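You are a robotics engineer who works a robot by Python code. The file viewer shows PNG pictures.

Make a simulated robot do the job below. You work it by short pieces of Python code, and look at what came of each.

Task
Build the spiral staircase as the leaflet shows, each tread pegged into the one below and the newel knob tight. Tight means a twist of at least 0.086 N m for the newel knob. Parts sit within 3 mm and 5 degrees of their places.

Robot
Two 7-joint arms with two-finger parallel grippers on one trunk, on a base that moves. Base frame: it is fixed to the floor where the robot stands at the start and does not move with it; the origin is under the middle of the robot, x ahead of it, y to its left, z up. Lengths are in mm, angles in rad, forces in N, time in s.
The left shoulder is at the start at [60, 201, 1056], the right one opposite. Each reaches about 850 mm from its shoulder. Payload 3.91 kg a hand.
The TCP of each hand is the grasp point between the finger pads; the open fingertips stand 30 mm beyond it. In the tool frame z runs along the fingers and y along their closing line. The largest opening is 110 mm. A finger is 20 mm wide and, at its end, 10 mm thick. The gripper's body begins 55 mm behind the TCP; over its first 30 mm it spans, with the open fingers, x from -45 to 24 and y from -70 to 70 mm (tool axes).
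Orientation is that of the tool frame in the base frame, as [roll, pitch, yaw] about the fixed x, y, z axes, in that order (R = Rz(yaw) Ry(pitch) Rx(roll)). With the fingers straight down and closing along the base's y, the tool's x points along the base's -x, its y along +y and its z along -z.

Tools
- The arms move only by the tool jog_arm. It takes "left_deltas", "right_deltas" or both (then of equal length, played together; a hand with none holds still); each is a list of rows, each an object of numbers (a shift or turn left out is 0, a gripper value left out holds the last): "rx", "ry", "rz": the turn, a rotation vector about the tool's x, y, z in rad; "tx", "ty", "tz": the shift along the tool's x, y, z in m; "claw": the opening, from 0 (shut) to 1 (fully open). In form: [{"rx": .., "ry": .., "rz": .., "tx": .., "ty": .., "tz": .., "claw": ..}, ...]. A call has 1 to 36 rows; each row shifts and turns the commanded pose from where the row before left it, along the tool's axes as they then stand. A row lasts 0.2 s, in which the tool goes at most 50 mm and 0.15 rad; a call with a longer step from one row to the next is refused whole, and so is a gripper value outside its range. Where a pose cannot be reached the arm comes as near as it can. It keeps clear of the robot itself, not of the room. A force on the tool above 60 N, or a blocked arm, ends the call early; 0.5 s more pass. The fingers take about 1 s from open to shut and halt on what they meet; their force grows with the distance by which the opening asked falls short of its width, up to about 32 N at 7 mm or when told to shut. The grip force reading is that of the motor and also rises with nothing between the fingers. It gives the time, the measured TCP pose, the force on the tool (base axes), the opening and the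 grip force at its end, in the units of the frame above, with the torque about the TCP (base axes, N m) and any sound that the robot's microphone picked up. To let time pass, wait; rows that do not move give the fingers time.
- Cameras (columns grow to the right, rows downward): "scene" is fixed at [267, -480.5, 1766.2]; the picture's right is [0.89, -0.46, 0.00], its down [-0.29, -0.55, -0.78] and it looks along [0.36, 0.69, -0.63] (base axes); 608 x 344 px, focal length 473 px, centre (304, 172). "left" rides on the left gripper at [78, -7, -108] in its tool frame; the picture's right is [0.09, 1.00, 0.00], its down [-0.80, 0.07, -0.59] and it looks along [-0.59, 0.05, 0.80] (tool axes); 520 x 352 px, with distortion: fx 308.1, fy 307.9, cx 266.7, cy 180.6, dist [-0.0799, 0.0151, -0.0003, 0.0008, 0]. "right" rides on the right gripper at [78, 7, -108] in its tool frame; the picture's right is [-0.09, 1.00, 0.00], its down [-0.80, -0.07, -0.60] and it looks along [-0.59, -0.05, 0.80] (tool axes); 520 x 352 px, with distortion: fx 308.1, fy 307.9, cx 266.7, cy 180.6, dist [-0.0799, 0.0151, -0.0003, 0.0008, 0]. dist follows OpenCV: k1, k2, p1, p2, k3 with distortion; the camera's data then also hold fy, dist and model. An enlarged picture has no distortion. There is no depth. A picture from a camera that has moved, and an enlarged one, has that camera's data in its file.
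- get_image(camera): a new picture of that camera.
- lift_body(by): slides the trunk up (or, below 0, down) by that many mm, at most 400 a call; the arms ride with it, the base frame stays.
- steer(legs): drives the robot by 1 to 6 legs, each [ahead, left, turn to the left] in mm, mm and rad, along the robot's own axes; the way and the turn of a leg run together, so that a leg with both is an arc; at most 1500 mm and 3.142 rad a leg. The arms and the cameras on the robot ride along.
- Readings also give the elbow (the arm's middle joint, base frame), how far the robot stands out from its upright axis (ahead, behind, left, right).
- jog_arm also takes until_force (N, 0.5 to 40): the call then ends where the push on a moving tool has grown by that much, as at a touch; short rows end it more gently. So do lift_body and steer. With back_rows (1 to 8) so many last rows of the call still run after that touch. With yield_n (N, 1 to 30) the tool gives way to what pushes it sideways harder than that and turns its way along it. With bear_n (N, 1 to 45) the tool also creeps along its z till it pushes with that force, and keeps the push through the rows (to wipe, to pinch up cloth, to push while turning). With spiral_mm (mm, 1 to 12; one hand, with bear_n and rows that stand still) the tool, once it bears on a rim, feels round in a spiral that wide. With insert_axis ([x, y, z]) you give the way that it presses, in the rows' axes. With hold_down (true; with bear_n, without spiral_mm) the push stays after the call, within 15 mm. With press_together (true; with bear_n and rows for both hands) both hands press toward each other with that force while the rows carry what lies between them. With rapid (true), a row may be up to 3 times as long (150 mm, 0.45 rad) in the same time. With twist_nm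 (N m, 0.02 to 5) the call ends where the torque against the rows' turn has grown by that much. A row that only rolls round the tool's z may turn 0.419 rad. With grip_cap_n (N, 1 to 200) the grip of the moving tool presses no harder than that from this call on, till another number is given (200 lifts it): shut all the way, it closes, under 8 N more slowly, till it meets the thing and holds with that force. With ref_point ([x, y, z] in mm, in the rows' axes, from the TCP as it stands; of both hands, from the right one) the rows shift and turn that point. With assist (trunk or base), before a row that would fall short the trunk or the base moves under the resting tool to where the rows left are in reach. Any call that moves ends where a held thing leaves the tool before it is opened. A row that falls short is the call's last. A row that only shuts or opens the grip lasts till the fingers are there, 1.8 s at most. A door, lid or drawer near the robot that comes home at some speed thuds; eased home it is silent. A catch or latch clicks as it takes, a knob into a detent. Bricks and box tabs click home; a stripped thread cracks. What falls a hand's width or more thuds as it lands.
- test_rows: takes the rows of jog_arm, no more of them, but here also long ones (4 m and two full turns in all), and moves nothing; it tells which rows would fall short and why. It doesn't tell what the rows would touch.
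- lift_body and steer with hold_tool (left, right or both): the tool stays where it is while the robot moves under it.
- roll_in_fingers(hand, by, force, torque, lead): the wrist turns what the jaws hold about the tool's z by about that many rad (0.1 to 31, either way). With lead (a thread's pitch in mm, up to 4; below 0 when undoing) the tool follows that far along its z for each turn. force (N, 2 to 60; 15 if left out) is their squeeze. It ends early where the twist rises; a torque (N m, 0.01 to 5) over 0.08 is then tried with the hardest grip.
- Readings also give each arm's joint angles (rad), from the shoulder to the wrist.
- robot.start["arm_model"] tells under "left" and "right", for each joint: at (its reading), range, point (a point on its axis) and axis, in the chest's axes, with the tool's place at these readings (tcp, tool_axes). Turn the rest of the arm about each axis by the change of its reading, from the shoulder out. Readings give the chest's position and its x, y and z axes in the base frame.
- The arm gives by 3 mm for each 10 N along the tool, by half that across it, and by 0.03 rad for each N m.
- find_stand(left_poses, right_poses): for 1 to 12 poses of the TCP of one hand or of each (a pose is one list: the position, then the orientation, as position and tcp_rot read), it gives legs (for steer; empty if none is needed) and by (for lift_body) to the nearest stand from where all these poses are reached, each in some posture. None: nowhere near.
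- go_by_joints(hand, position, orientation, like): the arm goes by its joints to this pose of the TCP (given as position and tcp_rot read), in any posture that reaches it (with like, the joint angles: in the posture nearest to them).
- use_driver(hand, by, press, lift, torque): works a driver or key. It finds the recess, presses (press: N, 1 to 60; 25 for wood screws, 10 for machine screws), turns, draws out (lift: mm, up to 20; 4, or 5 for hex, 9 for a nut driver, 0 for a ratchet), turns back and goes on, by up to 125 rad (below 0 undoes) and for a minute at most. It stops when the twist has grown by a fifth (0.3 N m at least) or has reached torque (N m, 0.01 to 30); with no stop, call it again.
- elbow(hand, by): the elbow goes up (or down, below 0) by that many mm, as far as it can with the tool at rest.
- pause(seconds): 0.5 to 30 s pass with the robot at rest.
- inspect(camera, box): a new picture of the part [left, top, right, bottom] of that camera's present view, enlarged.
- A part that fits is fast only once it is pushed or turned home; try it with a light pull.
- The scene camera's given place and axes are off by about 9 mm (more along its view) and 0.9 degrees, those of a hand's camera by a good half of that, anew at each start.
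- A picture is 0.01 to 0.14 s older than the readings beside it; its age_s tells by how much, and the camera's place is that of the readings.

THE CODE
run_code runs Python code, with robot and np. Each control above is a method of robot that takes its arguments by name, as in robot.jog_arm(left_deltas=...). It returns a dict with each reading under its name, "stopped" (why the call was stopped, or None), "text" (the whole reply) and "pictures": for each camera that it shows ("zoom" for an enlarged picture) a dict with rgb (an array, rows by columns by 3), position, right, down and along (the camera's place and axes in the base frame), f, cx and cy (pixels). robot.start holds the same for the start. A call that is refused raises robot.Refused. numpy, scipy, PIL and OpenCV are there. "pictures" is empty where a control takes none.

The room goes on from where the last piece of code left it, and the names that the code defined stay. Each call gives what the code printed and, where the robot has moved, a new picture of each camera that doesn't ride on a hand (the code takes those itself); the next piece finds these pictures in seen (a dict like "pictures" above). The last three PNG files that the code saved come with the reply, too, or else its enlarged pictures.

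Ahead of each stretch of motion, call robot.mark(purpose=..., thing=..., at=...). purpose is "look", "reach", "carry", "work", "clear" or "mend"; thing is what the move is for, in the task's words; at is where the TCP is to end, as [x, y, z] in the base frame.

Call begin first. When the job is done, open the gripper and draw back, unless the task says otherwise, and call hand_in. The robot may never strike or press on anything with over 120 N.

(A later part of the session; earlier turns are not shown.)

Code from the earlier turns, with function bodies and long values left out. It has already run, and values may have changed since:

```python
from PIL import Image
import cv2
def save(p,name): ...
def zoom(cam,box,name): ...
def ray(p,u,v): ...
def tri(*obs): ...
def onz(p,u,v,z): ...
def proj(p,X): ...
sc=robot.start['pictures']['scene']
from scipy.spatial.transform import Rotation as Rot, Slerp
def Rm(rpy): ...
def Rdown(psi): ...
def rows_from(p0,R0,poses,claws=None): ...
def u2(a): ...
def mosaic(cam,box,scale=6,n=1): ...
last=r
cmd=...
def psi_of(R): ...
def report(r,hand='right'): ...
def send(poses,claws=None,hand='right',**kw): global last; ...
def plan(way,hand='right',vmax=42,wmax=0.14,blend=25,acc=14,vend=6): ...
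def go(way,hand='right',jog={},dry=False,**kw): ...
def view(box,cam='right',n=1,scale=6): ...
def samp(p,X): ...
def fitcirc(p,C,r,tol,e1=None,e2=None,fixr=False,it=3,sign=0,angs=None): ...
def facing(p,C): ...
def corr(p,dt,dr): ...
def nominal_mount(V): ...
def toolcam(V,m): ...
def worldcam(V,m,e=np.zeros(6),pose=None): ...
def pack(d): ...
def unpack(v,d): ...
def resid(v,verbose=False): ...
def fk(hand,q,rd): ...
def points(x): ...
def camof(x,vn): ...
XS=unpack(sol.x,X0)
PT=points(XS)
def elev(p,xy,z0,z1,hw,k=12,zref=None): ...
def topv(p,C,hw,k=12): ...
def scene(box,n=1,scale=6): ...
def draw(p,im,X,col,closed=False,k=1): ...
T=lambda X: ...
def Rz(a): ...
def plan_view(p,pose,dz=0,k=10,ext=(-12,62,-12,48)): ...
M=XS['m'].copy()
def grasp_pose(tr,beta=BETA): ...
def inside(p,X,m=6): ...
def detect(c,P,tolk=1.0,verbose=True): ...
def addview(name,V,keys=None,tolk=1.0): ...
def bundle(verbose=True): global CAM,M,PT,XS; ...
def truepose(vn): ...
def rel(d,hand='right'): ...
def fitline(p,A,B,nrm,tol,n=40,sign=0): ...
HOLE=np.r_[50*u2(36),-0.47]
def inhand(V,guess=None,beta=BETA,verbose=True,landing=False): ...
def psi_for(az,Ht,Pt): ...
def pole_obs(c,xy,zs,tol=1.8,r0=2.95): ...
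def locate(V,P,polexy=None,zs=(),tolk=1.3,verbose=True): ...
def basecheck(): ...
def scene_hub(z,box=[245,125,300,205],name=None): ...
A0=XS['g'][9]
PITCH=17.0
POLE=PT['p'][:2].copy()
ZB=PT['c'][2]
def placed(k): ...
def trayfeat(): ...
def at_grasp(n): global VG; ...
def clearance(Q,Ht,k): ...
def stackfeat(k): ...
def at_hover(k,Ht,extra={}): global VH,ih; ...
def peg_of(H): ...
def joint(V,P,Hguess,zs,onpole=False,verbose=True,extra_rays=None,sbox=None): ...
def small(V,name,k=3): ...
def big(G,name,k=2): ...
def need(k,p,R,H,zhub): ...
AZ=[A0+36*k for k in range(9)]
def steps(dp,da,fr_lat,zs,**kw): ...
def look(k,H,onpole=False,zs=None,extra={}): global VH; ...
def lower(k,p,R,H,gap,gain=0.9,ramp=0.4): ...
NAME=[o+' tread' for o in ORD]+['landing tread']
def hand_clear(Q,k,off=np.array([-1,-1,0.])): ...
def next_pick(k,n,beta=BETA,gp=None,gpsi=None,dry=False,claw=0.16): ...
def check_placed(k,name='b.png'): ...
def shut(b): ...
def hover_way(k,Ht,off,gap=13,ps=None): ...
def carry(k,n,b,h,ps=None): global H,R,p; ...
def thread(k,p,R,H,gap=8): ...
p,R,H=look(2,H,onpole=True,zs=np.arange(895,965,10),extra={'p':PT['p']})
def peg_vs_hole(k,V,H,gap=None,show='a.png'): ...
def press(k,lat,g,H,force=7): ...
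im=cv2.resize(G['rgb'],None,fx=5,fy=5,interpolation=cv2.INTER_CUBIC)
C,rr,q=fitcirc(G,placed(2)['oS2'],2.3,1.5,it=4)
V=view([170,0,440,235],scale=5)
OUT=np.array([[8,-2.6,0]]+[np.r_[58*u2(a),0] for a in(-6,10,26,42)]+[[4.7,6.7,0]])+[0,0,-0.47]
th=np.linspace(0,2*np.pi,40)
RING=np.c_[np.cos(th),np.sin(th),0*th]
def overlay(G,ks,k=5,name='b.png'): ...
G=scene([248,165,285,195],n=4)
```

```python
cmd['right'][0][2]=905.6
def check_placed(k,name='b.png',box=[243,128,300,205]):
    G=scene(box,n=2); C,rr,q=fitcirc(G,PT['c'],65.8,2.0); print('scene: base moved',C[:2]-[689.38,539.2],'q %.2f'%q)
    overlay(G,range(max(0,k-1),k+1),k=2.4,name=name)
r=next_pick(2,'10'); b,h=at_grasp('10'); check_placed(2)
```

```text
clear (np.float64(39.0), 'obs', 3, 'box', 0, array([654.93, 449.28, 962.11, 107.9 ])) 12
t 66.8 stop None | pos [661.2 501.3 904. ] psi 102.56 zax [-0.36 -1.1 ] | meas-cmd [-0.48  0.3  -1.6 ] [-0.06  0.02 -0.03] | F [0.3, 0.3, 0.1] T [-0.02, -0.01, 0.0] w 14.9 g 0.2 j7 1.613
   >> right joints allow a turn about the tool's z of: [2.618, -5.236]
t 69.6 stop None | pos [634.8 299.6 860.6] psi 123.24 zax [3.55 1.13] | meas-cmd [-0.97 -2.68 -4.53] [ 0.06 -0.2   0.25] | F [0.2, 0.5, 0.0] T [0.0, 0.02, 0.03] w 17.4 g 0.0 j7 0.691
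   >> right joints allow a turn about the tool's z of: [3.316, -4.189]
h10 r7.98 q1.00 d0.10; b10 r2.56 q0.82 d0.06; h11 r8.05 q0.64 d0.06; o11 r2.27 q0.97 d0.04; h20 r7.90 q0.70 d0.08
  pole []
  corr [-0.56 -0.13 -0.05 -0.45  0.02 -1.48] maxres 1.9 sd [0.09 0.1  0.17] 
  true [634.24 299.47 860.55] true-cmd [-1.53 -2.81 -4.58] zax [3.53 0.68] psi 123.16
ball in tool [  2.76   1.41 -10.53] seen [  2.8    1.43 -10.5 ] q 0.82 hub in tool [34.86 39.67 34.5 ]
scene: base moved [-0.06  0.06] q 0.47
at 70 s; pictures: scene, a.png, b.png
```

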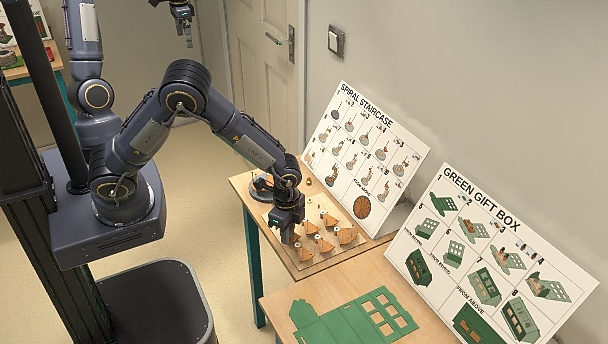

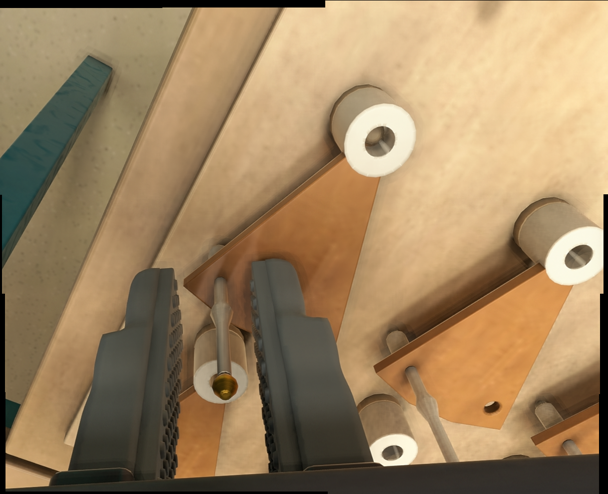

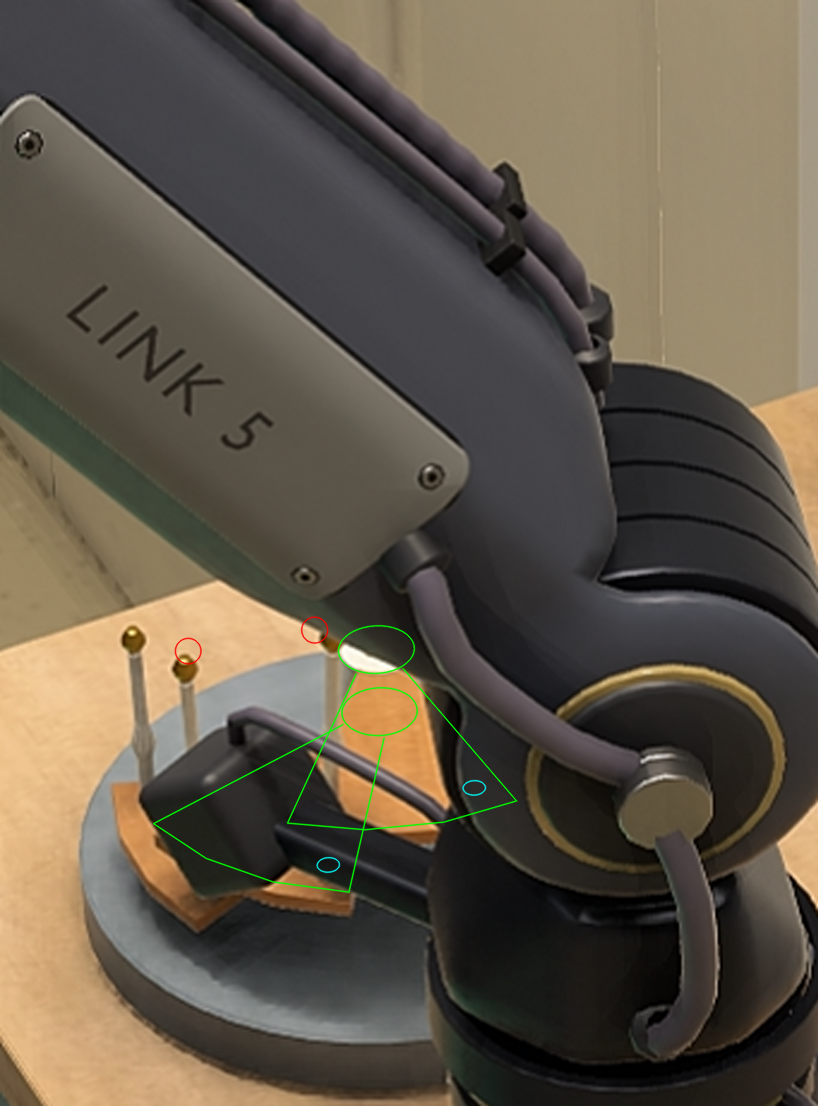

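```python
def resync(): cmd['right'][0][2]=VG['true'][0][2]+1.3
resync()
def stackfeat(k): return {'hS%d'%(k-1):placed(k-1)['hS%d'%(k-1)]} if k else {}
OFFH=np.array([-1.0,-1.8,0.2])
carry(3,'10',b,h)
G=scene([243,150,300,205],n=3); overlay(G,[0,1,2],k=3.5,name='b.png'); small(VH,'a.png',2)
```

```text
t 71.0 stop None | pos [635.8 301.9 861.3] psi 123.24 zax [1.62 2.26] | meas-cmd [-0.73 -0.88 -0.55] [ 0.13 -0.09  0.25] | F [-0.5, -0.3, -0.2] T [-0.01, -0.01, -0.01] w 2.6 g 31.8 j7 0.695
   >> right joints allow a turn about the tool's z of: [3.316, -4.189]
hub in tool [34.68 37.85 34.5 ] r 7.98 q 1.00
tread clear (np.float64(13.9), 0, array([ 692.14,  491.  , 1043.  ,  138.7 ])) hand clear (np.float64(47.4), 'obs', 0, 'box', 0, array([ 692.14,  491.  , 1043.  ,  138.7 ]))
t 74.1 stop None | pos [ 692.1  489.3 1044.9] psi 138.66 zax [3.12 2.04] | meas-cmd [-0.04 -1.7   1.9 ] [ 0.12 -0.18 -0.04] | F [-0.6, -0.6, 0.3] T [0.0, 0.02, 0.02] w 2.6 g 32.5 j7 0.946
   >> right joints allow a turn about the tool's z of: [3.142, -4.189]
feat ['h11', 'b11', 'o11', 'b12', 'h21', 'o21', 'h22', 'hS2'] pole 7 scene q 0.72 r 8.06 res [-0.07 -0.   -0.04] maxres 1.7
  H [34.44 38.06 34.82] zsize 34.73 q 1.00 corr [-0.86  0.26 -0.24  2.16  2.96  0.76] true-cmd [-0.9  -1.44  1.66] zax [0.16 4.2 ] psi 138.70
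hub bottom - pole top [ 0.42  0.58 14.36] | peg tip - hole [  0.1    0.57 123.3 ]
at 74 s; pictures: scene, b.png, a.png
```

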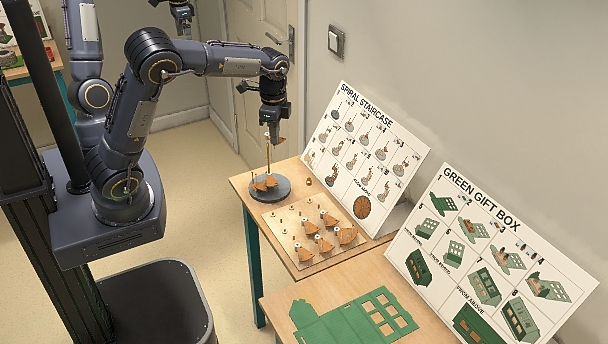

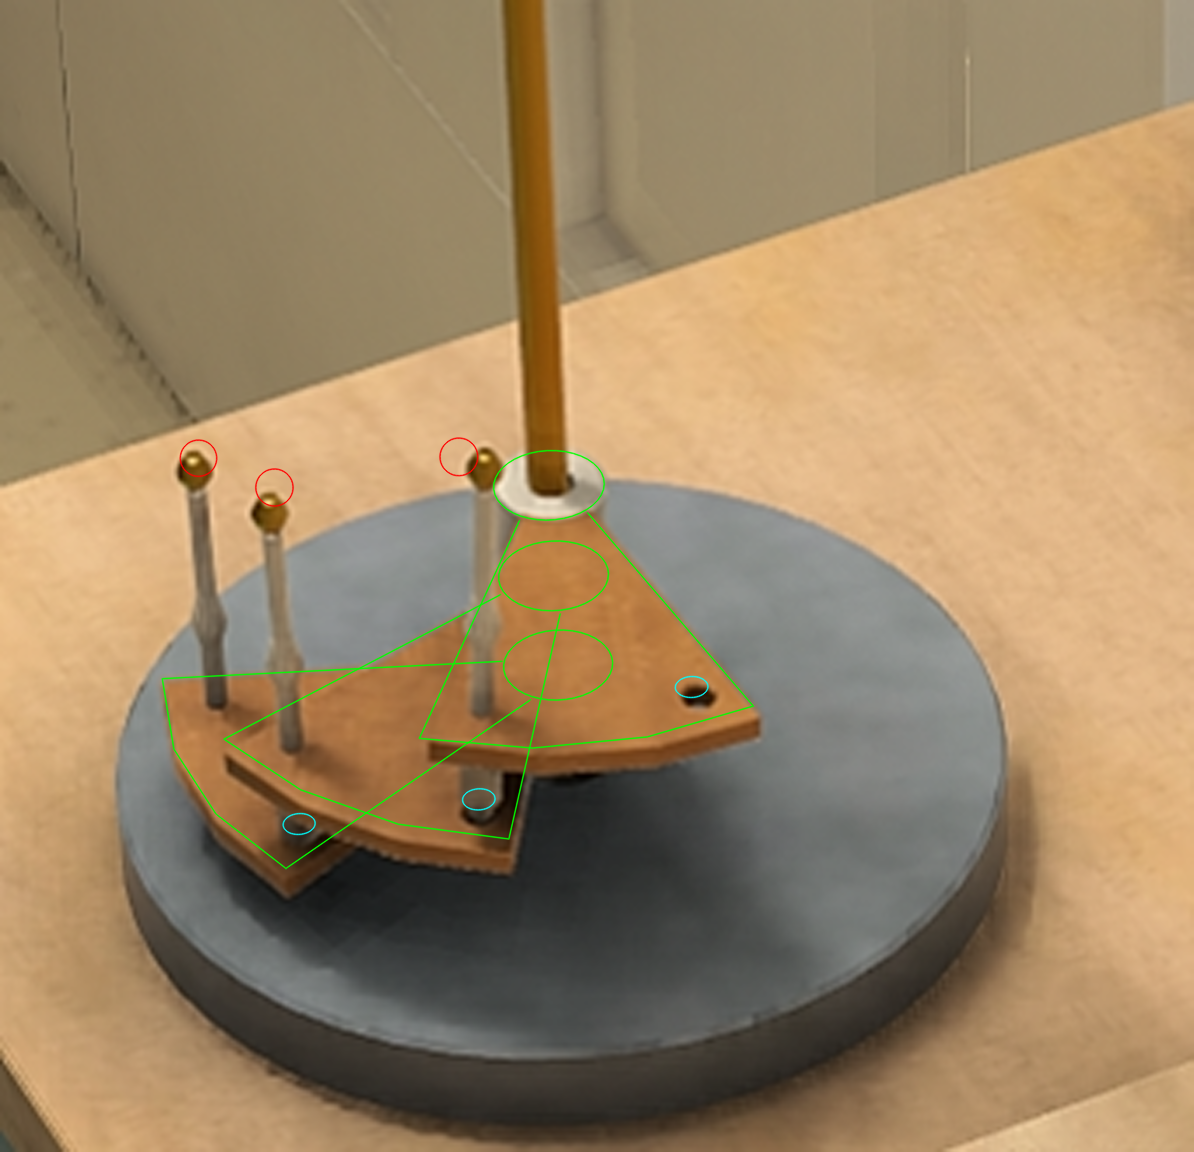

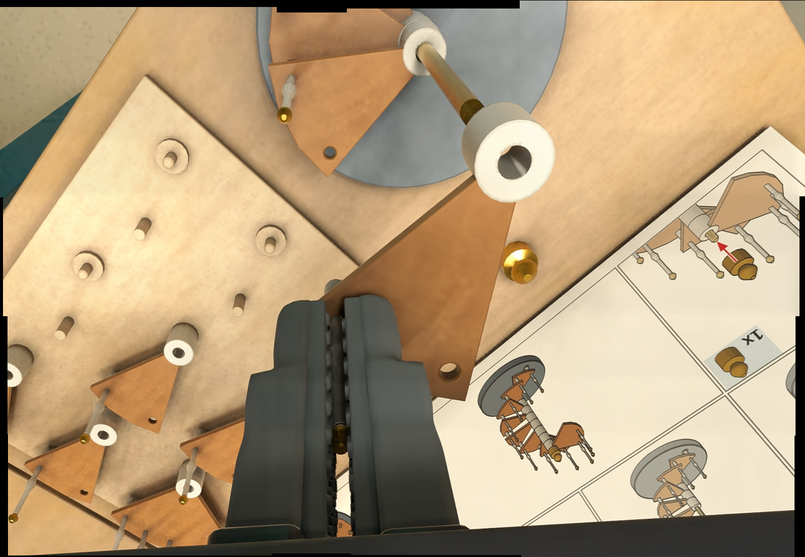

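```python
VK2=VH
G=scene([252,176,274,194],n=8,scale=7); im=cv2.resize(G['rgb'],None,fx=7,fy=7,interpolation=cv2.INTER_LANCZOS4).astype(np.float32)
im=(255*(im/200).clip(0,1)**0.7).astype(np.uint8); Image.fromarray(im).save('b.png')
# third tread's pose from both cameras
c=worldcam(VH,M,pose=VH['true']); G2=scene([248,160,285,195],n=3)
X=placed(2)['oS2']-[0,0,1.5]; A=fitcirc(c,X,2.25,1.3,it=4); B=fitcirc(G2,X,2.3,1.3,it=4); print(A,B)
Y,res=tri((c,*proj(c,A[0])[0]),(G2,*proj(G2,B[0])[0])); print('hole 2 - nominal',Y-placed(2)['oS2'],res)
X=placed(2)['hS2']; A=fitcirc(c,X,7.98,1.3,it=4,sign=-1); B=fitcirc(G2,X,7.98,1.3,it=4,sign=-1)
Y,res=tri((c,*proj(c,A[0])[0]),(G2,*proj(G2,B[0])[0])); print('hub 2 - nominal',Y-X,res)
```

```text
(array([689.97, 490.38, 864.58]), np.float64(2.441672586557291), 0.825) (array([690.  , 489.75, 864.58]), np.float64(2.2972210861848725), 0.8916666666666667)
hole 2 - nominal [ 0.81 -0.27 -2.02] [0.09698624309111098, 0.09698624309107896]
hub 2 - nominal [ 0.11 -0.4   0.21] [0.012474078072649157, 0.012474078072857716]
at 74 s; pictures: b.png
```

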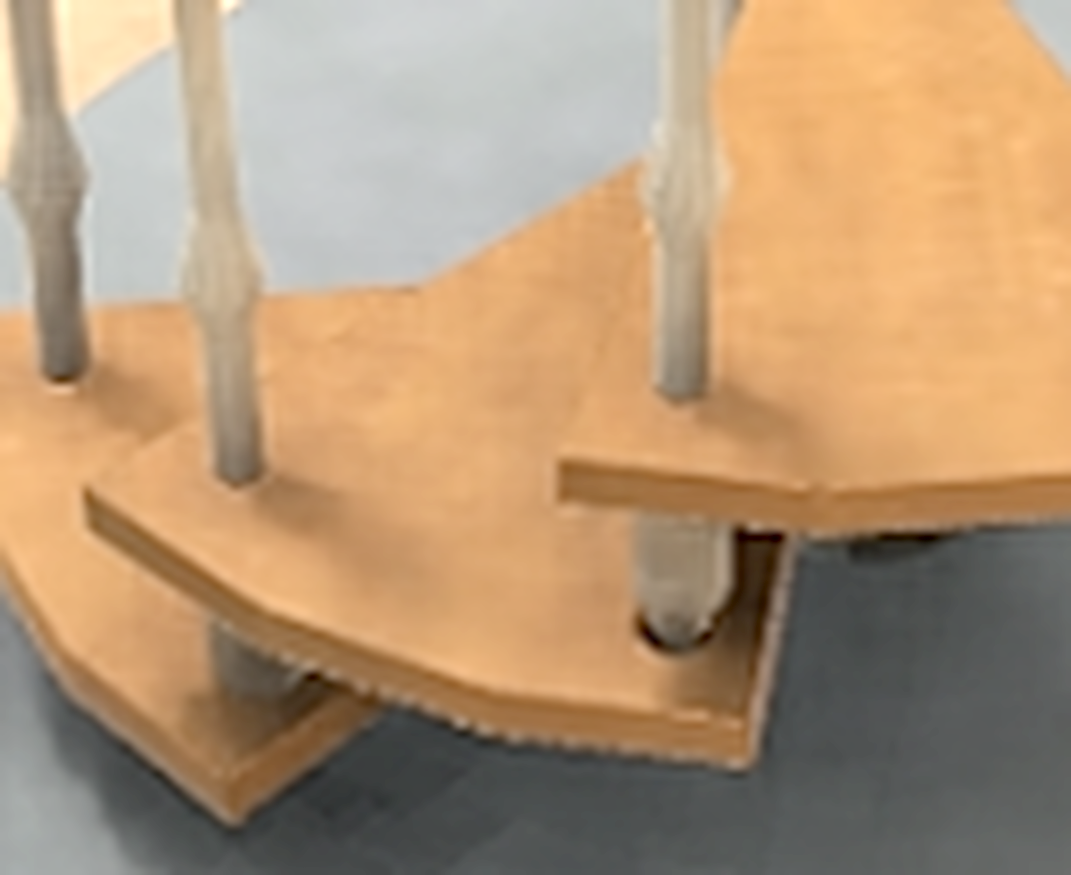

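```python
def peg_vs_hole(k,V,H,gap=None,sag=2.0,show='a.png'):
    tc=toolcam(V,M); p,R=V['tcp']
    if gap is None: gap=0.5*(p[2]-0.5+V['cmd'][0][2]+ZOFF)-H[2]-(ZB+PITCH*(k+1))
    Pg=peg_of(H) if k<8 else PEG8; X=Pg+[0,0,17+gap+0.47+sag]
    best=None
    for dx in (-1.4,-.7,0,.7,1.4):
      for dy in (-1.4,-.7,0,.7,1.4):
        try:
            C2,r2,q2=fitcirc(tc,X+[dx,dy,0.65],2.2,0.45,fixr=True,it=2,angs=np.arange(-115,116,4)); C,rr,q=fitcirc(tc,C2-[0,0,0.65],2.87,0.35,fixr=True,it=2,angs=np.arange(-115,116,4))
        except Exception: continue
        if np.linalg.norm((C-C2)[:2])<0.4 and (best is None or q+q2>best[0]): best=(q+q2,C,C2,q,q2)
    _,C,C2,q,q2=best; Cm=(C+C2)/2; e=Pg[:2]-Cm[:2]; eb=(R@np.r_[e,0])[:2]
    print('gap %.1f'%gap,'hole rim',C,'q %.2f'%q,'bore',C2,'q %.2f'%q2,'peg - hole (tool)',e,'(base)',eb,'radial %.2f tangential %.2f'%(eb@u2(AZ[k]),eb@u2(AZ[k]+90)))
    im=V['rgb']; u,v=proj(tc,C)[0].astype(int); cr=cv2.resize(im[v-60:v+70,u-70:u+70],None,fx=3,fy=3,interpolation=cv2.INTER_CUBIC); t2=dict(tc,cx=tc['cx']-(u-70),cy=tc['cy']-(v-60))
    draw(t2,cr,C+2.87*RING,(0,255,0),True,3); draw(t2,cr,Pg+[0,0,17]+3*RING,(0,0,255),True,3)
    o=cv2.resize(im[100:800,350:1300],(529,390),interpolation=cv2.INTER_AREA); Image.fromarray(np.hstack([cr,o])).save(show)
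    return eb,gap
ZOFF=VH['true'][0][2]-VH['cmd'][0][2]-1.0
r=thread(3,p,R,H)
p,R,H=look(3,H,onpole=True,zs=np.arange(910,965,10),extra={'p':PT['p']})
eb,gap=peg_vs_hole(3,VH,H)
```

```text
need [  -0.09   -0.53 -118.51] 0.3734765155098785
t 79.7 stop None | pos [691.5 491.1 927.2] psi 139.29 zax [1.04 1.21] | meas-cmd [-0.59  0.35  2.71] [ 0.07 -0.06  0.21] | F [0.6, -0.8, -0.6] T [-0.06, -0.02, -0.01] w 2.6 g 32.2 j7 0.981
   >> right joints allow a turn about the tool's z of: [3.142, -4.363]
feat ['h11', 'p'] pole 6 scene q 0.78 r 7.91 res [0.09 0.04 0.09] maxres 2.1
  H [35.6  36.88 34.69] zsize 34.28 q 0.86 corr [ 0.78 -1.27 -0.25  0.14 -0.49 -3.49] true-cmd [ 0.19 -0.92  2.46] zax [1.53 1.34] psi 139.09
hub bottom - pole top [  -0.45    0.55 -103.37] | peg tip - hole [1.36 0.53 5.72]
gap 7.7 hole rim [ 2.26 -1.37 61.85] q 0.69 bore [ 2.58 -1.57 62.5 ] q 0.90 peg - hole (tool) [-0.41  1.27] (base) [1.14 0.7 ] radial -0.71 tangential 1.13
at 80 s; pictures: scene, b.png, a.png
```

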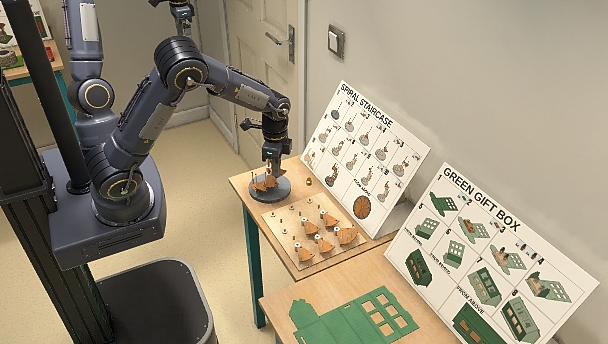

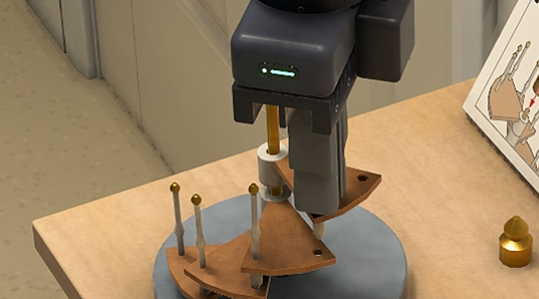

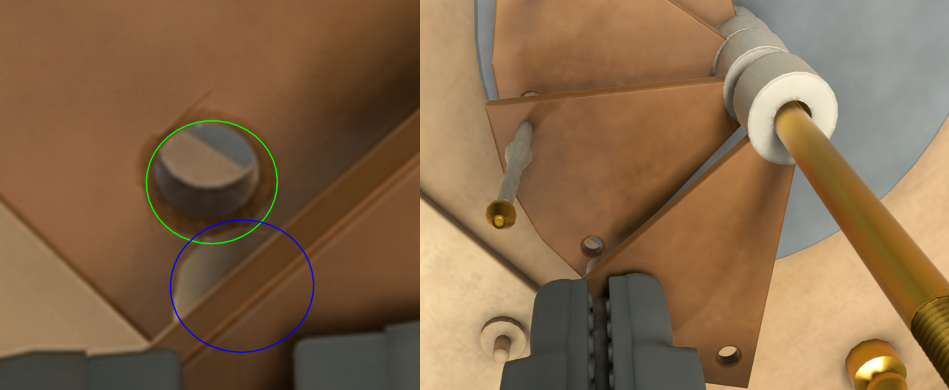

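```python
def stackpic(name='b.png',box=[246,150,298,200],n=3,k=3.4):
    G=scene(box,n=n); im=cv2.resize(G['rgb'],None,fx=k,fy=k,interpolation=cv2.INTER_LANCZOS4).astype(np.float32)
    Image.fromarray((255*(im/215).clip(0,1)**0.8).astype(np.uint8)).save(name); return G
def press(k,lat,g,H,over=2.8,force=16):
    robot.mark(purpose='work',thing=NAME[k],at=(np.array(last['right_position'])+np.r_[lat,-g]).tolist())
    zs=-np.r_[np.linspace(g/4,g,4),g+over/2,g+over,g+over,g+over]
    r=steps(np.r_[lat,0],0,[0.7]+[1]*7,zs,until_force=force)
    print('hub top by TCP reading, over its place: %.2f'%(r['right_position'][2]-H[2]-ZB-PITCH*(k+1)))
    V=view([170,0,440,235],scale=5); Image.fromarray(V['rgb'][100:900,250:1200]).resize((712,600)).save('a.png')
    C,rr,q=fitcirc(toolcam(V,M),H,7.96,2.5,sign=-1,it=5); print('hub in tool',C,'was',H,'r %.2f'%rr)
    return r,V
r,V=press(3,np.array([-0.95,-0.25]),gap,H); G=stackpic(box=[248,165,290,197],k=4.5)
```

```text
t 81.4 stop None | pos [691.  489.4 917.7] psi 139.17 zax [2.04 6.95] | meas-cmd [-0.14 -1.1   3.7 ] [ 0.4  -0.12  0.1 ] | F [0.7, 0.0, 4.1] T [0.15, -0.05, 0.01] w 2.6 g 31.3 j7 0.977
   >> right joints allow a turn about the tool's z of: [3.142, -4.538]
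hub top by TCP reading, over its place: -0.53
hub in tool [34.54 37.83 34.69] was [35.6  36.88 34.69] r 8.01
at 81 s; pictures: scene, a.png, b.png
```

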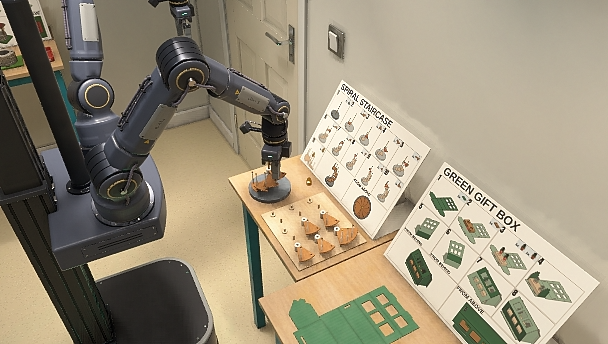

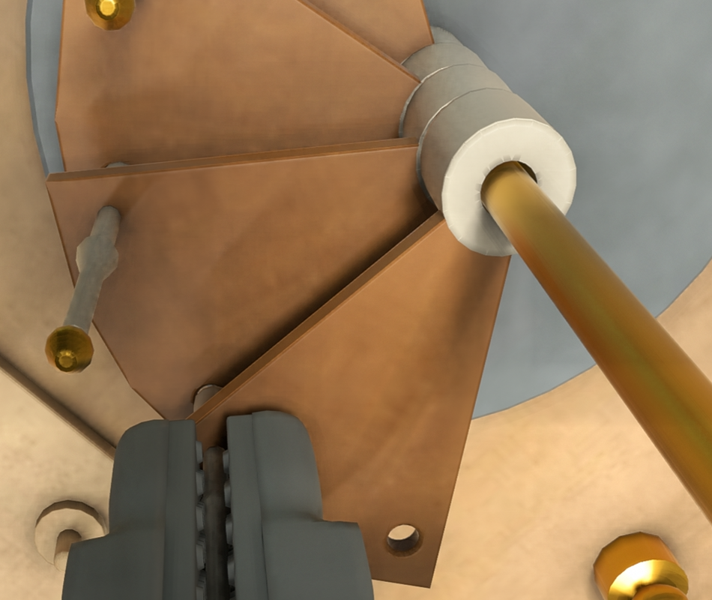

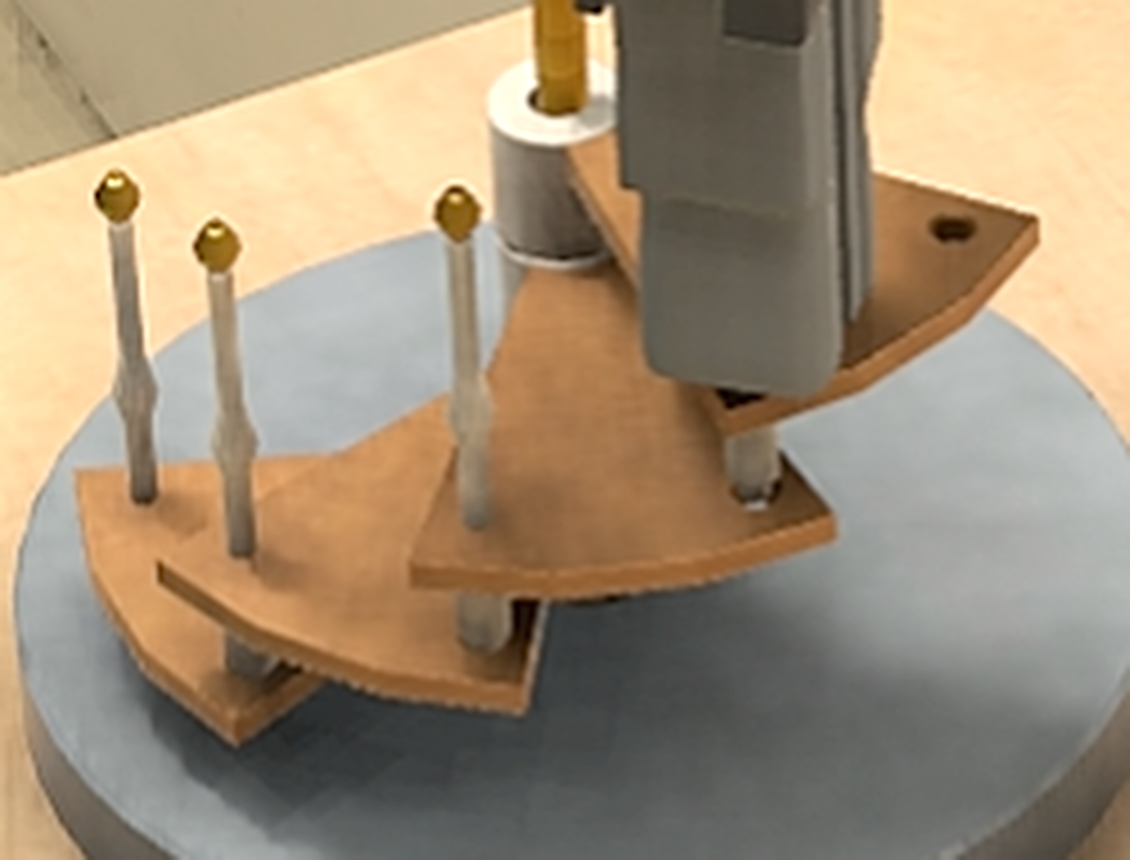

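```python
def tipped(pose,k,H,deg):
    c,Rr=pose; hub=c+Rr@(H+[0,0,8.5]); Q=Rot.from_rotvec(np.radians(deg)*np.r_[u2(AZ[k]+90),0]).as_matrix(); return (hub+Q@(c-hub),Q@Rr)
base_pose=(cmd['right'][0].copy(),cmd['right'][1].copy())
r=send([tipped(base_pose,3,H,0.9),tipped(base_pose,3,H,1.7),tipped(base_pose,3,H,1.7),tipped(base_pose,3,H,1.7)],until_force=12)
G=stackpic(box=[248,165,290,197],k=4.5)
V=view([170,0,440,235],scale=5); print(fitcirc(toolcam(V,M),H,7.96,2.5,sign=-1,it=5))
```

```text
t 82.4 stop None | pos [691.4 488.3 917.7] psi 139.11 zax [ 5.77 34.15] | meas-cmd [ 0.27 -0.94  5.24] [ 0.26 -0.31  0.02] | F [0.9, -1.0, 4.0] T [0.11, -0.05, 0.0] w 2.6 g 31.8 j7 0.949
   >> right joints allow a turn about the tool's z of: [3.142, -4.363]
(array([34.51, 37.87, 34.69]), np.float64(8.013707603796028), 0.8666666666666667)
at 82 s; pictures: scene, b.png
```

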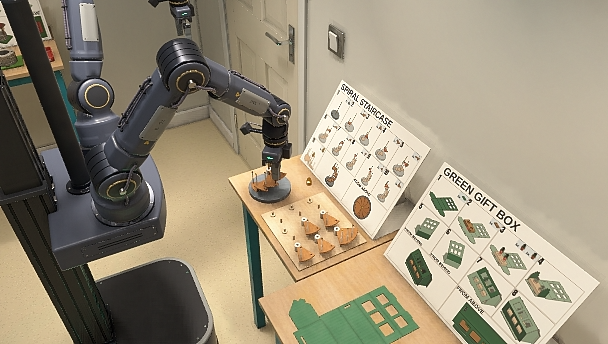

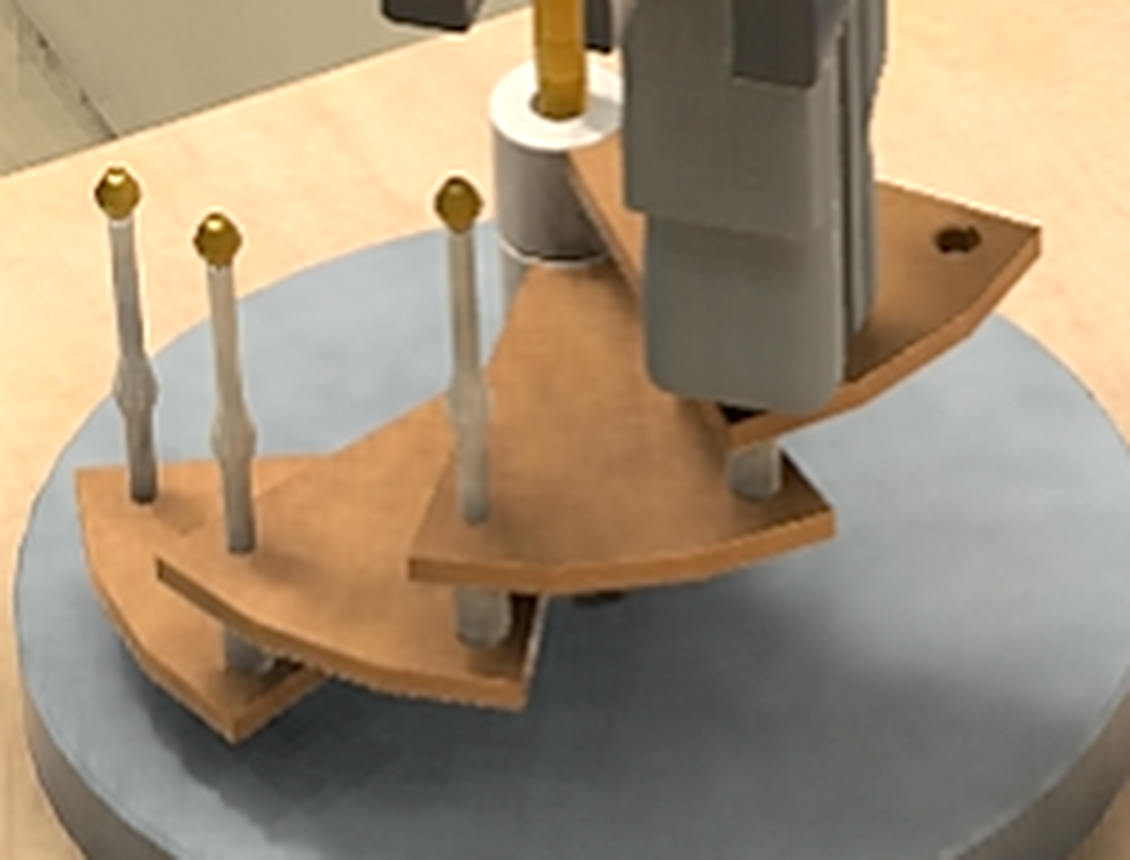

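```python
OFFT=np.array([-1.0,-1.8,0.3])
r=next_pick(3,'11'); b,h=at_grasp('11'); G=stackpic(box=[246,150,298,200],k=3)
```

```text
clear (np.float64(28.3), 'obs', 4, 'box', 0, array([692.7 , 446.33, 978.86, 135.34])) 12
t 83.2 stop None | pos [690.1 489.  916.3] psi 139.06 zax [ 1.01 31.68] | meas-cmd [-1.03 -0.24  3.84] [ 0.12 -0.03 -0.03] | F [-0.7, -0.1, -0.8] T [0.0, 0.01, 0.02] w 14.6 g 0.1 j7 0.953
   >> right joints allow a turn about the tool's z of: [3.142, -4.363]
t 85.9 stop None | pos [698.1 303.1 865.5] psi 123.07 zax [-3.32  6.19] | meas-cmd [ 0.16 -0.71  2.17] [0.35 0.19 0.15] | F [-0.2, -0.6, -0.6] T [0.01, -0.04, -0.03] w 17.8 g 0.1 j7 0.742
   >> right joints allow a turn about the tool's z of: [3.142, -4.189]
h11 r7.98 q1.00 d0.02; b11 r2.56 q0.88 d0.06; h12 r8.01 q0.89 d0.02; o12 r2.27 q0.98 d0.08; h20 r8.10 q0.57 d0.06; o20 r2.28 q0.81 d0.06; h21 r8.00 q0.84 d0.02; h22 r7.97 q0.64 d0.06
  pole []
  corr [-0.66 -0.29  0.72 -1.18  0.21 -0.34] maxres 0.9 sd [0.06 0.07 0.08] 
  true [697.44 302.81 866.22] true-cmd [-0.49 -1.    2.89] zax [-3.53  5.01] psi 123.05
ball in tool [ 1.63 -0.86 -4.84] seen [ 1.58 -0.87 -4.88] q 0.88 hub in tool [33.41 37.53 40.29]
at 86 s; pictures: scene, a.png, b.png
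```

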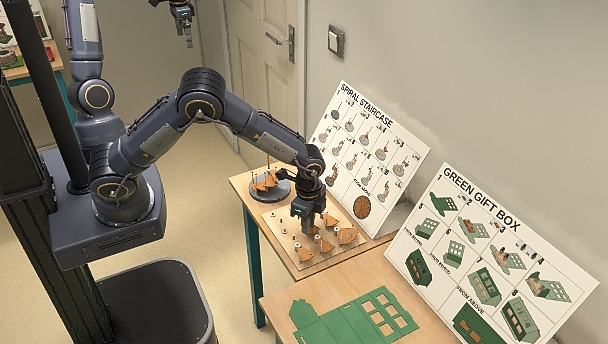

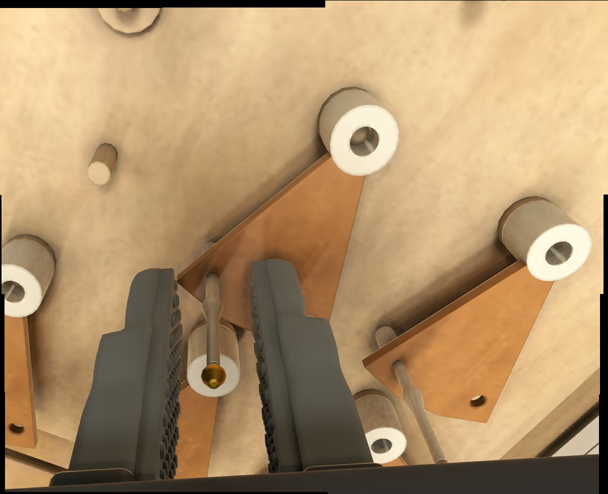

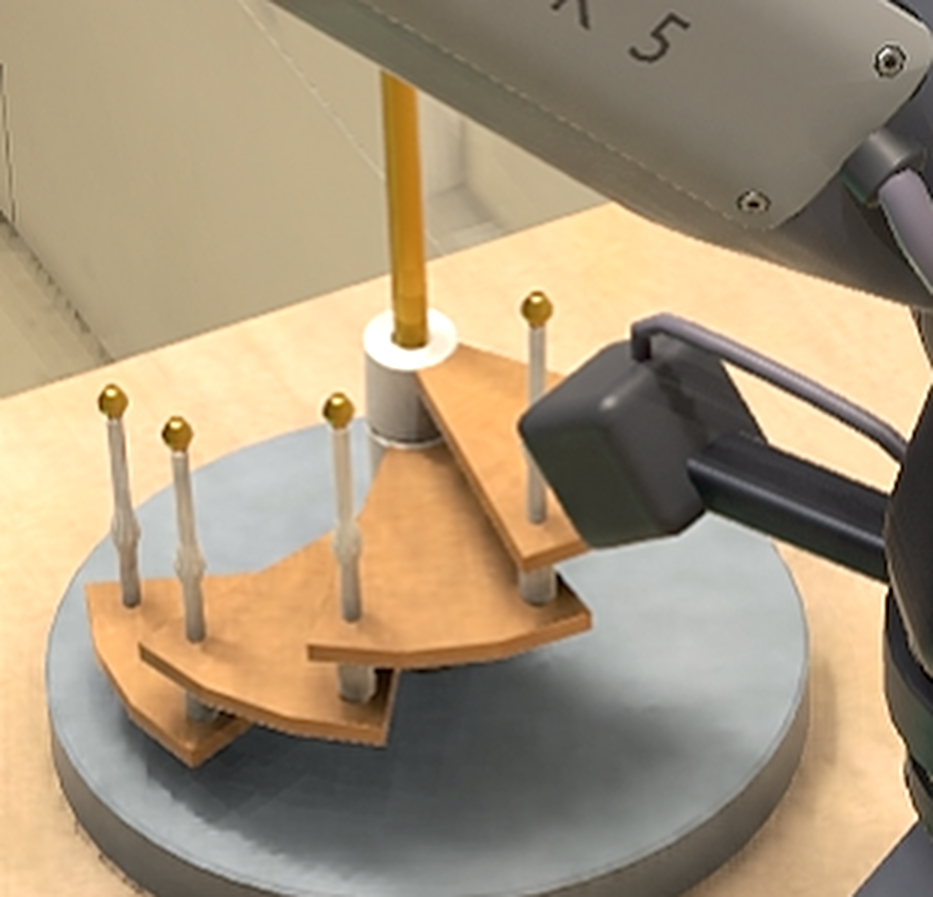

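```python
OFFH=np.array([-0.7,-1.3,2.8])
carry(4,'11',b,h)
```

```text
t 86.7 stop None | pos [698.1 303.5 865.8] psi 123.07 zax [-3.32  6.19] | meas-cmd [ 0.16 -0.31  2.47] [0.35 0.19 0.15] | F [0.1, -0.5, 0.7] T [-0.01, -0.04, 0.03] w 2.5 g 32.3 j7 0.744
   >> right joints allow a turn about the tool's z of: [3.142, -4.189]
hub in tool [33.21 37.89 40.29] r 7.99 q 1.00
tread clear (np.float64(13.9), 0, array([ 720.39,  501.07, 1046.19,  174.77])) hand clear (np.float64(49.4), 'obs', 0, 'box', 0, array([ 720.39,  501.07, 1046.19,  174.77]))
t 90.0 stop None | pos [ 720.9  499.5 1048.7] psi 174.92 zax [1.14 1.5 ] | meas-cmd [ 0.51 -1.57  2.51] [ 0.09 -0.07  0.15] | F [0.0, 1.0, 0.1] T [0.01, -0.01, -0.01] w 2.5 g 31.6 j7 0.358
   >> right joints allow a turn about the tool's z of: [3.665, -3.665]
feat ['h12', 'hS3'] pole 5 scene q 0.99 r 8.07 res [-0.02  0.11  0.13] maxres 1.3
  H [33.47 37.68 40.23] zsize 40.09 q 0.99 corr [-0.9  -0.41 -0.47  0.04  0.35 -3.15] true-cmd [-0.38 -1.97  2.04] zax [0.79 1.54] psi 174.74
hub bottom - pole top [ 0.11 -0.76 12.34] | peg tip - hole [  0.38  -0.61 104.45]
at 90 s; pictures: scene, a.png, b.png
```

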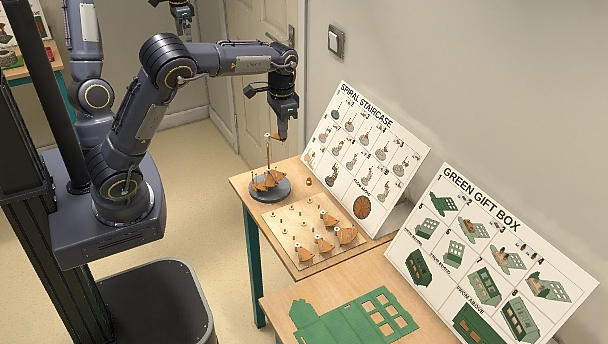

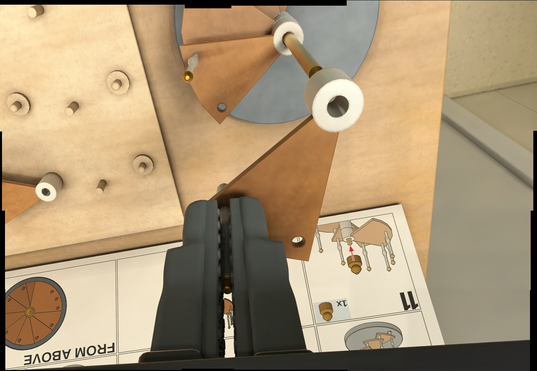

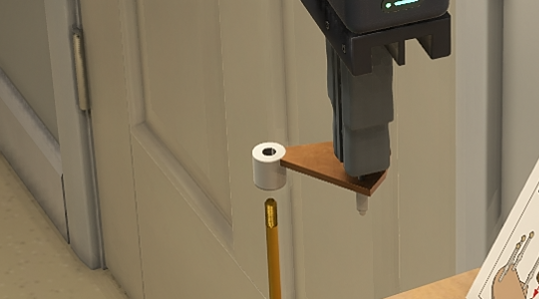

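```python
def measure_hole(k):
    """hole of tread k-1 from the hover picture (and the scene): sets AZ[k]"""
    c=worldcam(VH,M,pose=VH['true']); X=np.r_[POLE+50*u2(AZ[k-1]+36),ZB+PITCH*k-0.47-2.0]
    A=fitcirc(c,X,2.3,1.4,it=4); Y=A[0]; az=np.degrees(np.arctan2(*(Y[:2]-POLE)[::-1])); d=(az-(A0+36*k)+180)%360-180
    print('hole below: r %.2f q %.2f radius %.2f az off %.2f'%(A[1],A[2],np.linalg.norm(Y[:2]-POLE),d))
    try:
        u,v=proj(corr(sc,XS['S0'][:3],XS['S0'][3:]/1000),X)[0]; G=scene([u-15,v-10,u+15,v+10],n=3); B=fitcirc(G,Y,2.3,1.0,it=4)
        Z,res=tri((c,*proj(c,A[0])[0]),(G,*proj(G,B[0])[0])); print('  with scene: r %.2f q %.2f'%B[1:],'off nominal',Z-placed(k-1)['oS%d'%(k-1)],np.round(res,2))
    except Exception as e: print(e)
    if A[2]>0.6 and 2.0<A[1]<3.0 and abs(d)<3: AZ[k]=A0+36*k+0.8*d
measure_hole(4)
ZOFF=VH['true'][0][2]-VH['cmd'][0][2]
r=thread(4,p,R,H)
p,R,H=look(4,H,onpole=True,zs=np.arange(925,965,8),extra={'p':PT['p']})
eb,gap=peg_vs_hole(4,VH,H)
```

```text
hole below: r 1.88 q 0.66 radius 49.79 az off -0.19
  with scene: r 2.28 q 0.71 off nominal [-0.01  0.02 -2.07] [0.23 0.23]
need [ -0.35   0.59 -99.49] -0.35444480292244407
t 94.8 stop None | pos [720.5 501.9 951.2] psi 174.24 zax [0.36 3.57] | meas-cmd [0.32 0.49 4.5 ] [ 0.2  -0.02 -0.18] | F [0.7, 0.5, 0.9] T [0.01, -0.04, -0.04] w 2.5 g 32.9 j7 0.419
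   >> right joints allow a turn about the tool's z of: [3.665, -3.84]
feat ['p'] pole 5 scene q 0.85 r 8.02 res [0.08 0.1  0.16] maxres 2.8
  H [34.57 36.57 40.14] zsize 39.96 q 0.86 corr [-0.5  -1.11 -1.74 -0.91 -2.19  0.5 ] true-cmd [-0.18 -0.62  2.76] zax [2.55 2.66] psi 174.27
hub bottom - pole top [ -0.66   0.25 -86.35] | peg tip - hole [0.62 1.15 5.77]
gap 9.0 hole rim [ 0.55 -1.47 68.64] q 0.66 bore [ 0.93 -1.56 69.29] q 0.90 peg - hole (tool) [-0.09  1.31] (base) [0.22 1.3 ] radial -0.93 tangential 0.93
at 95 s; pictures: scene, b.png, a.png
```

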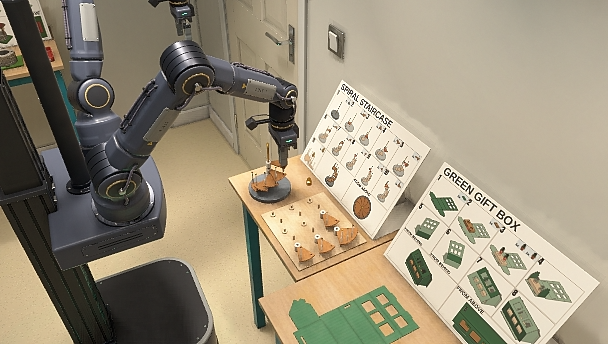

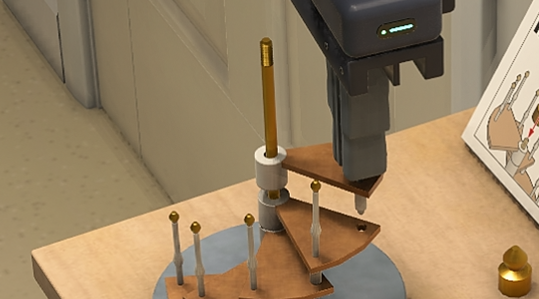

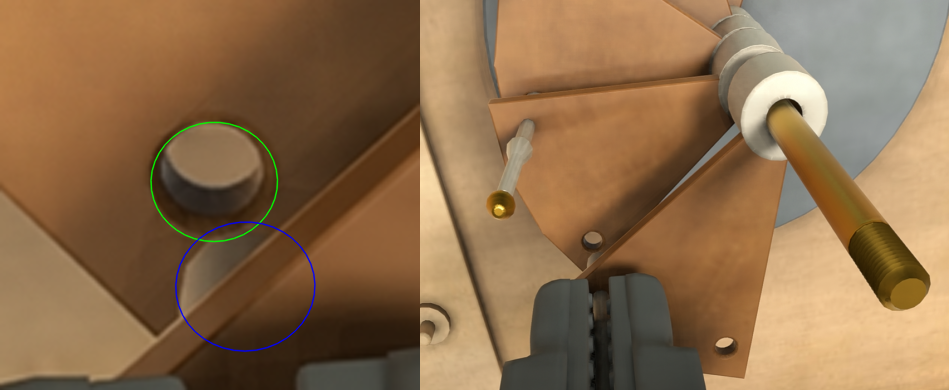

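```python
def press(k,lat,g,H,over=2.4,force=16,tip=1.7):
    robot.mark(purpose='work',thing=NAME[k],at=(np.array(last['right_position'])+np.r_[lat,-g]).tolist())
    zs=-np.r_[np.linspace(g/4,g,4),g+over/2,g+over,g+over,g+over]; fr=[0.7]+[1]*7; tp=np.array([0,0,0,0.15,0.55,1,1,1])*tip
    c0,R0=cmd['right']
    r=send([tipped((c0+np.r_[np.array(lat)*f,z],R0),k,H,t) for f,z,t in zip(fr,zs,tp)],until_force=force)
    print('hub top by TCP reading, over its place: %.2f'%((np.array(r['right_position'])+Rm(r['right_tcp_rot'])@H)[2]-ZB-PITCH*(k+1)))
    V=view([170,0,440,235],scale=5); Image.fromarray(V['rgb'][100:900,250:1200]).resize((594,500)).save('a.png')
    C,rr,q=fitcirc(toolcam(V,M),H,7.96,2.5,sign=-1,it=5); print('hub in tool',C,'was',H,'r %.2f'%rr)
    return r,V
r,V=press(4,np.array([-0.1,-0.75]),gap,H); G=stackpic(box=[248,155,295,197],k=3.6)
```

```text
t 96.6 stop None | pos [722.4 497.5 938.9] psi 174.06 zax [-10.18  27.79] | meas-cmd [ 1.5  -2.    5.15] [ 0.2  -0.39 -0.37] | F [1.3, -0.7, 4.7] T [0.14, 0.04, -0.02] w 2.5 g 32.0 j7 0.393
   >> right joints allow a turn about the tool's z of: [3.665, -3.84]
hub top by TCP reading, over its place: -0.35
hub in tool [34.09 36.96 40.14] was [34.57 36.57 40.14] r 8.00
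at 97 s; pictures: scene, a.png, b.png
```

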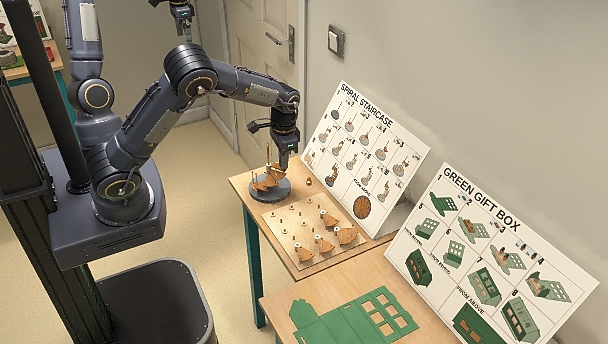

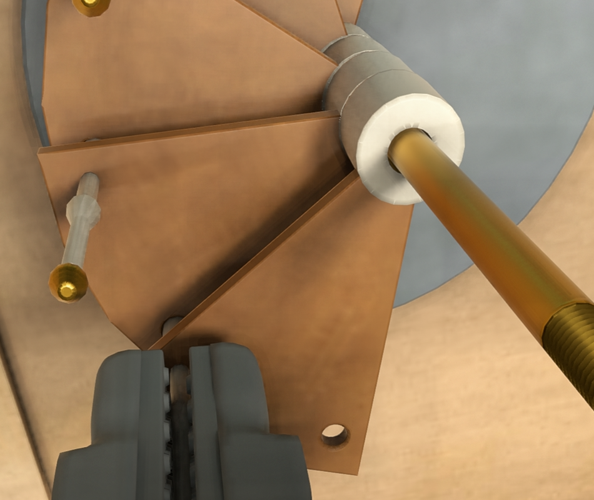

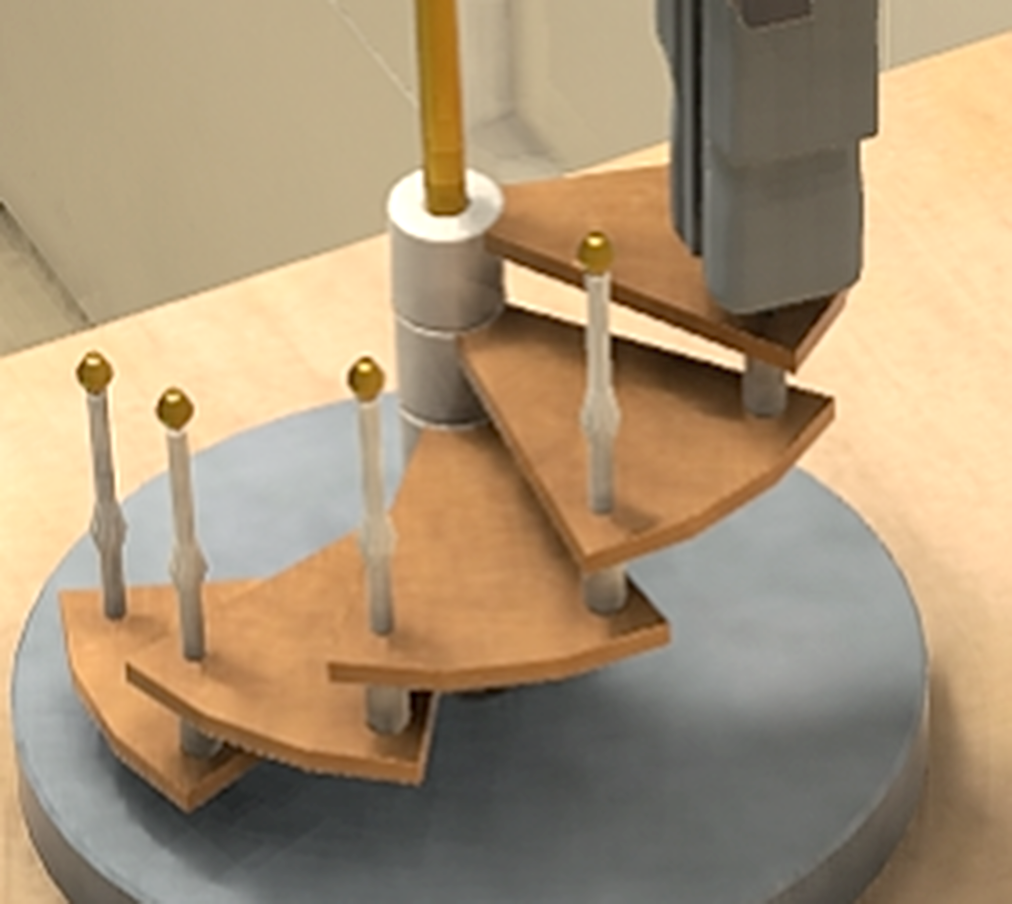

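```python
OFFT=np.array([-0.6,-1.1,2.9])
r=next_pick(4,'12'); b,h=at_grasp('12'); G=stackpic(box=[246,145,298,200],k=2.4)
```

```text
clear (np.float64(25.7), 'obs', 5, 'box', 0, array([729.27, 457.17, 995.97, 163.26])) 13
t 97.8 stop None | pos [722.8 497.  938.7] psi 174.06 zax [-12.16  28.  ] | meas-cmd [ 1.9  -2.5   4.95] [ 0.21 -0.27 -0.37] | F [1.1, 0.5, -0.5] T [-0.01, 0.02, -0.04] w 14.6 g 0.0 j7 0.391
   >> right joints allow a turn about the tool's z of: [3.665, -3.84]
t 100.8 stop None | pos [759.6 304.3 862.7] psi 122.84 zax [3.02 1.95] | meas-cmd [0.08 0.07 1.97] [ 0.11 -0.17 -0.11] | F [1.0, 0.6, -0.7] T [-0.03, -0.03, 0.01] w 17.7 g 0.3 j7 0.747
   >> right joints allow a turn about the tool's z of: [2.967, -4.189]
h12 r7.99 q1.00 d0.01; b12 r2.56 q0.87 d0.09; h21 r8.10 q0.58 d0.05; o21 r2.27 q0.87 d0.03; h22 r7.99 q0.80 d0.07
  pole []
  corr [-1.69 -1.74 -0.3  -0.5   3.04  0.22] maxres 2.2 sd [0.08 0.07 0.11] 
  true [757.91 302.56 862.4 ] true-cmd [-1.61 -1.67  1.67] zax [-0.03  1.45] psi 122.85
ball in tool [ 1.93  1.15 -8.67] seen [ 1.92  1.13 -8.68] q 0.84 hub in tool [34.09 39.37 36.35]
at 101 s; pictures: scene, a.png, b.png
```

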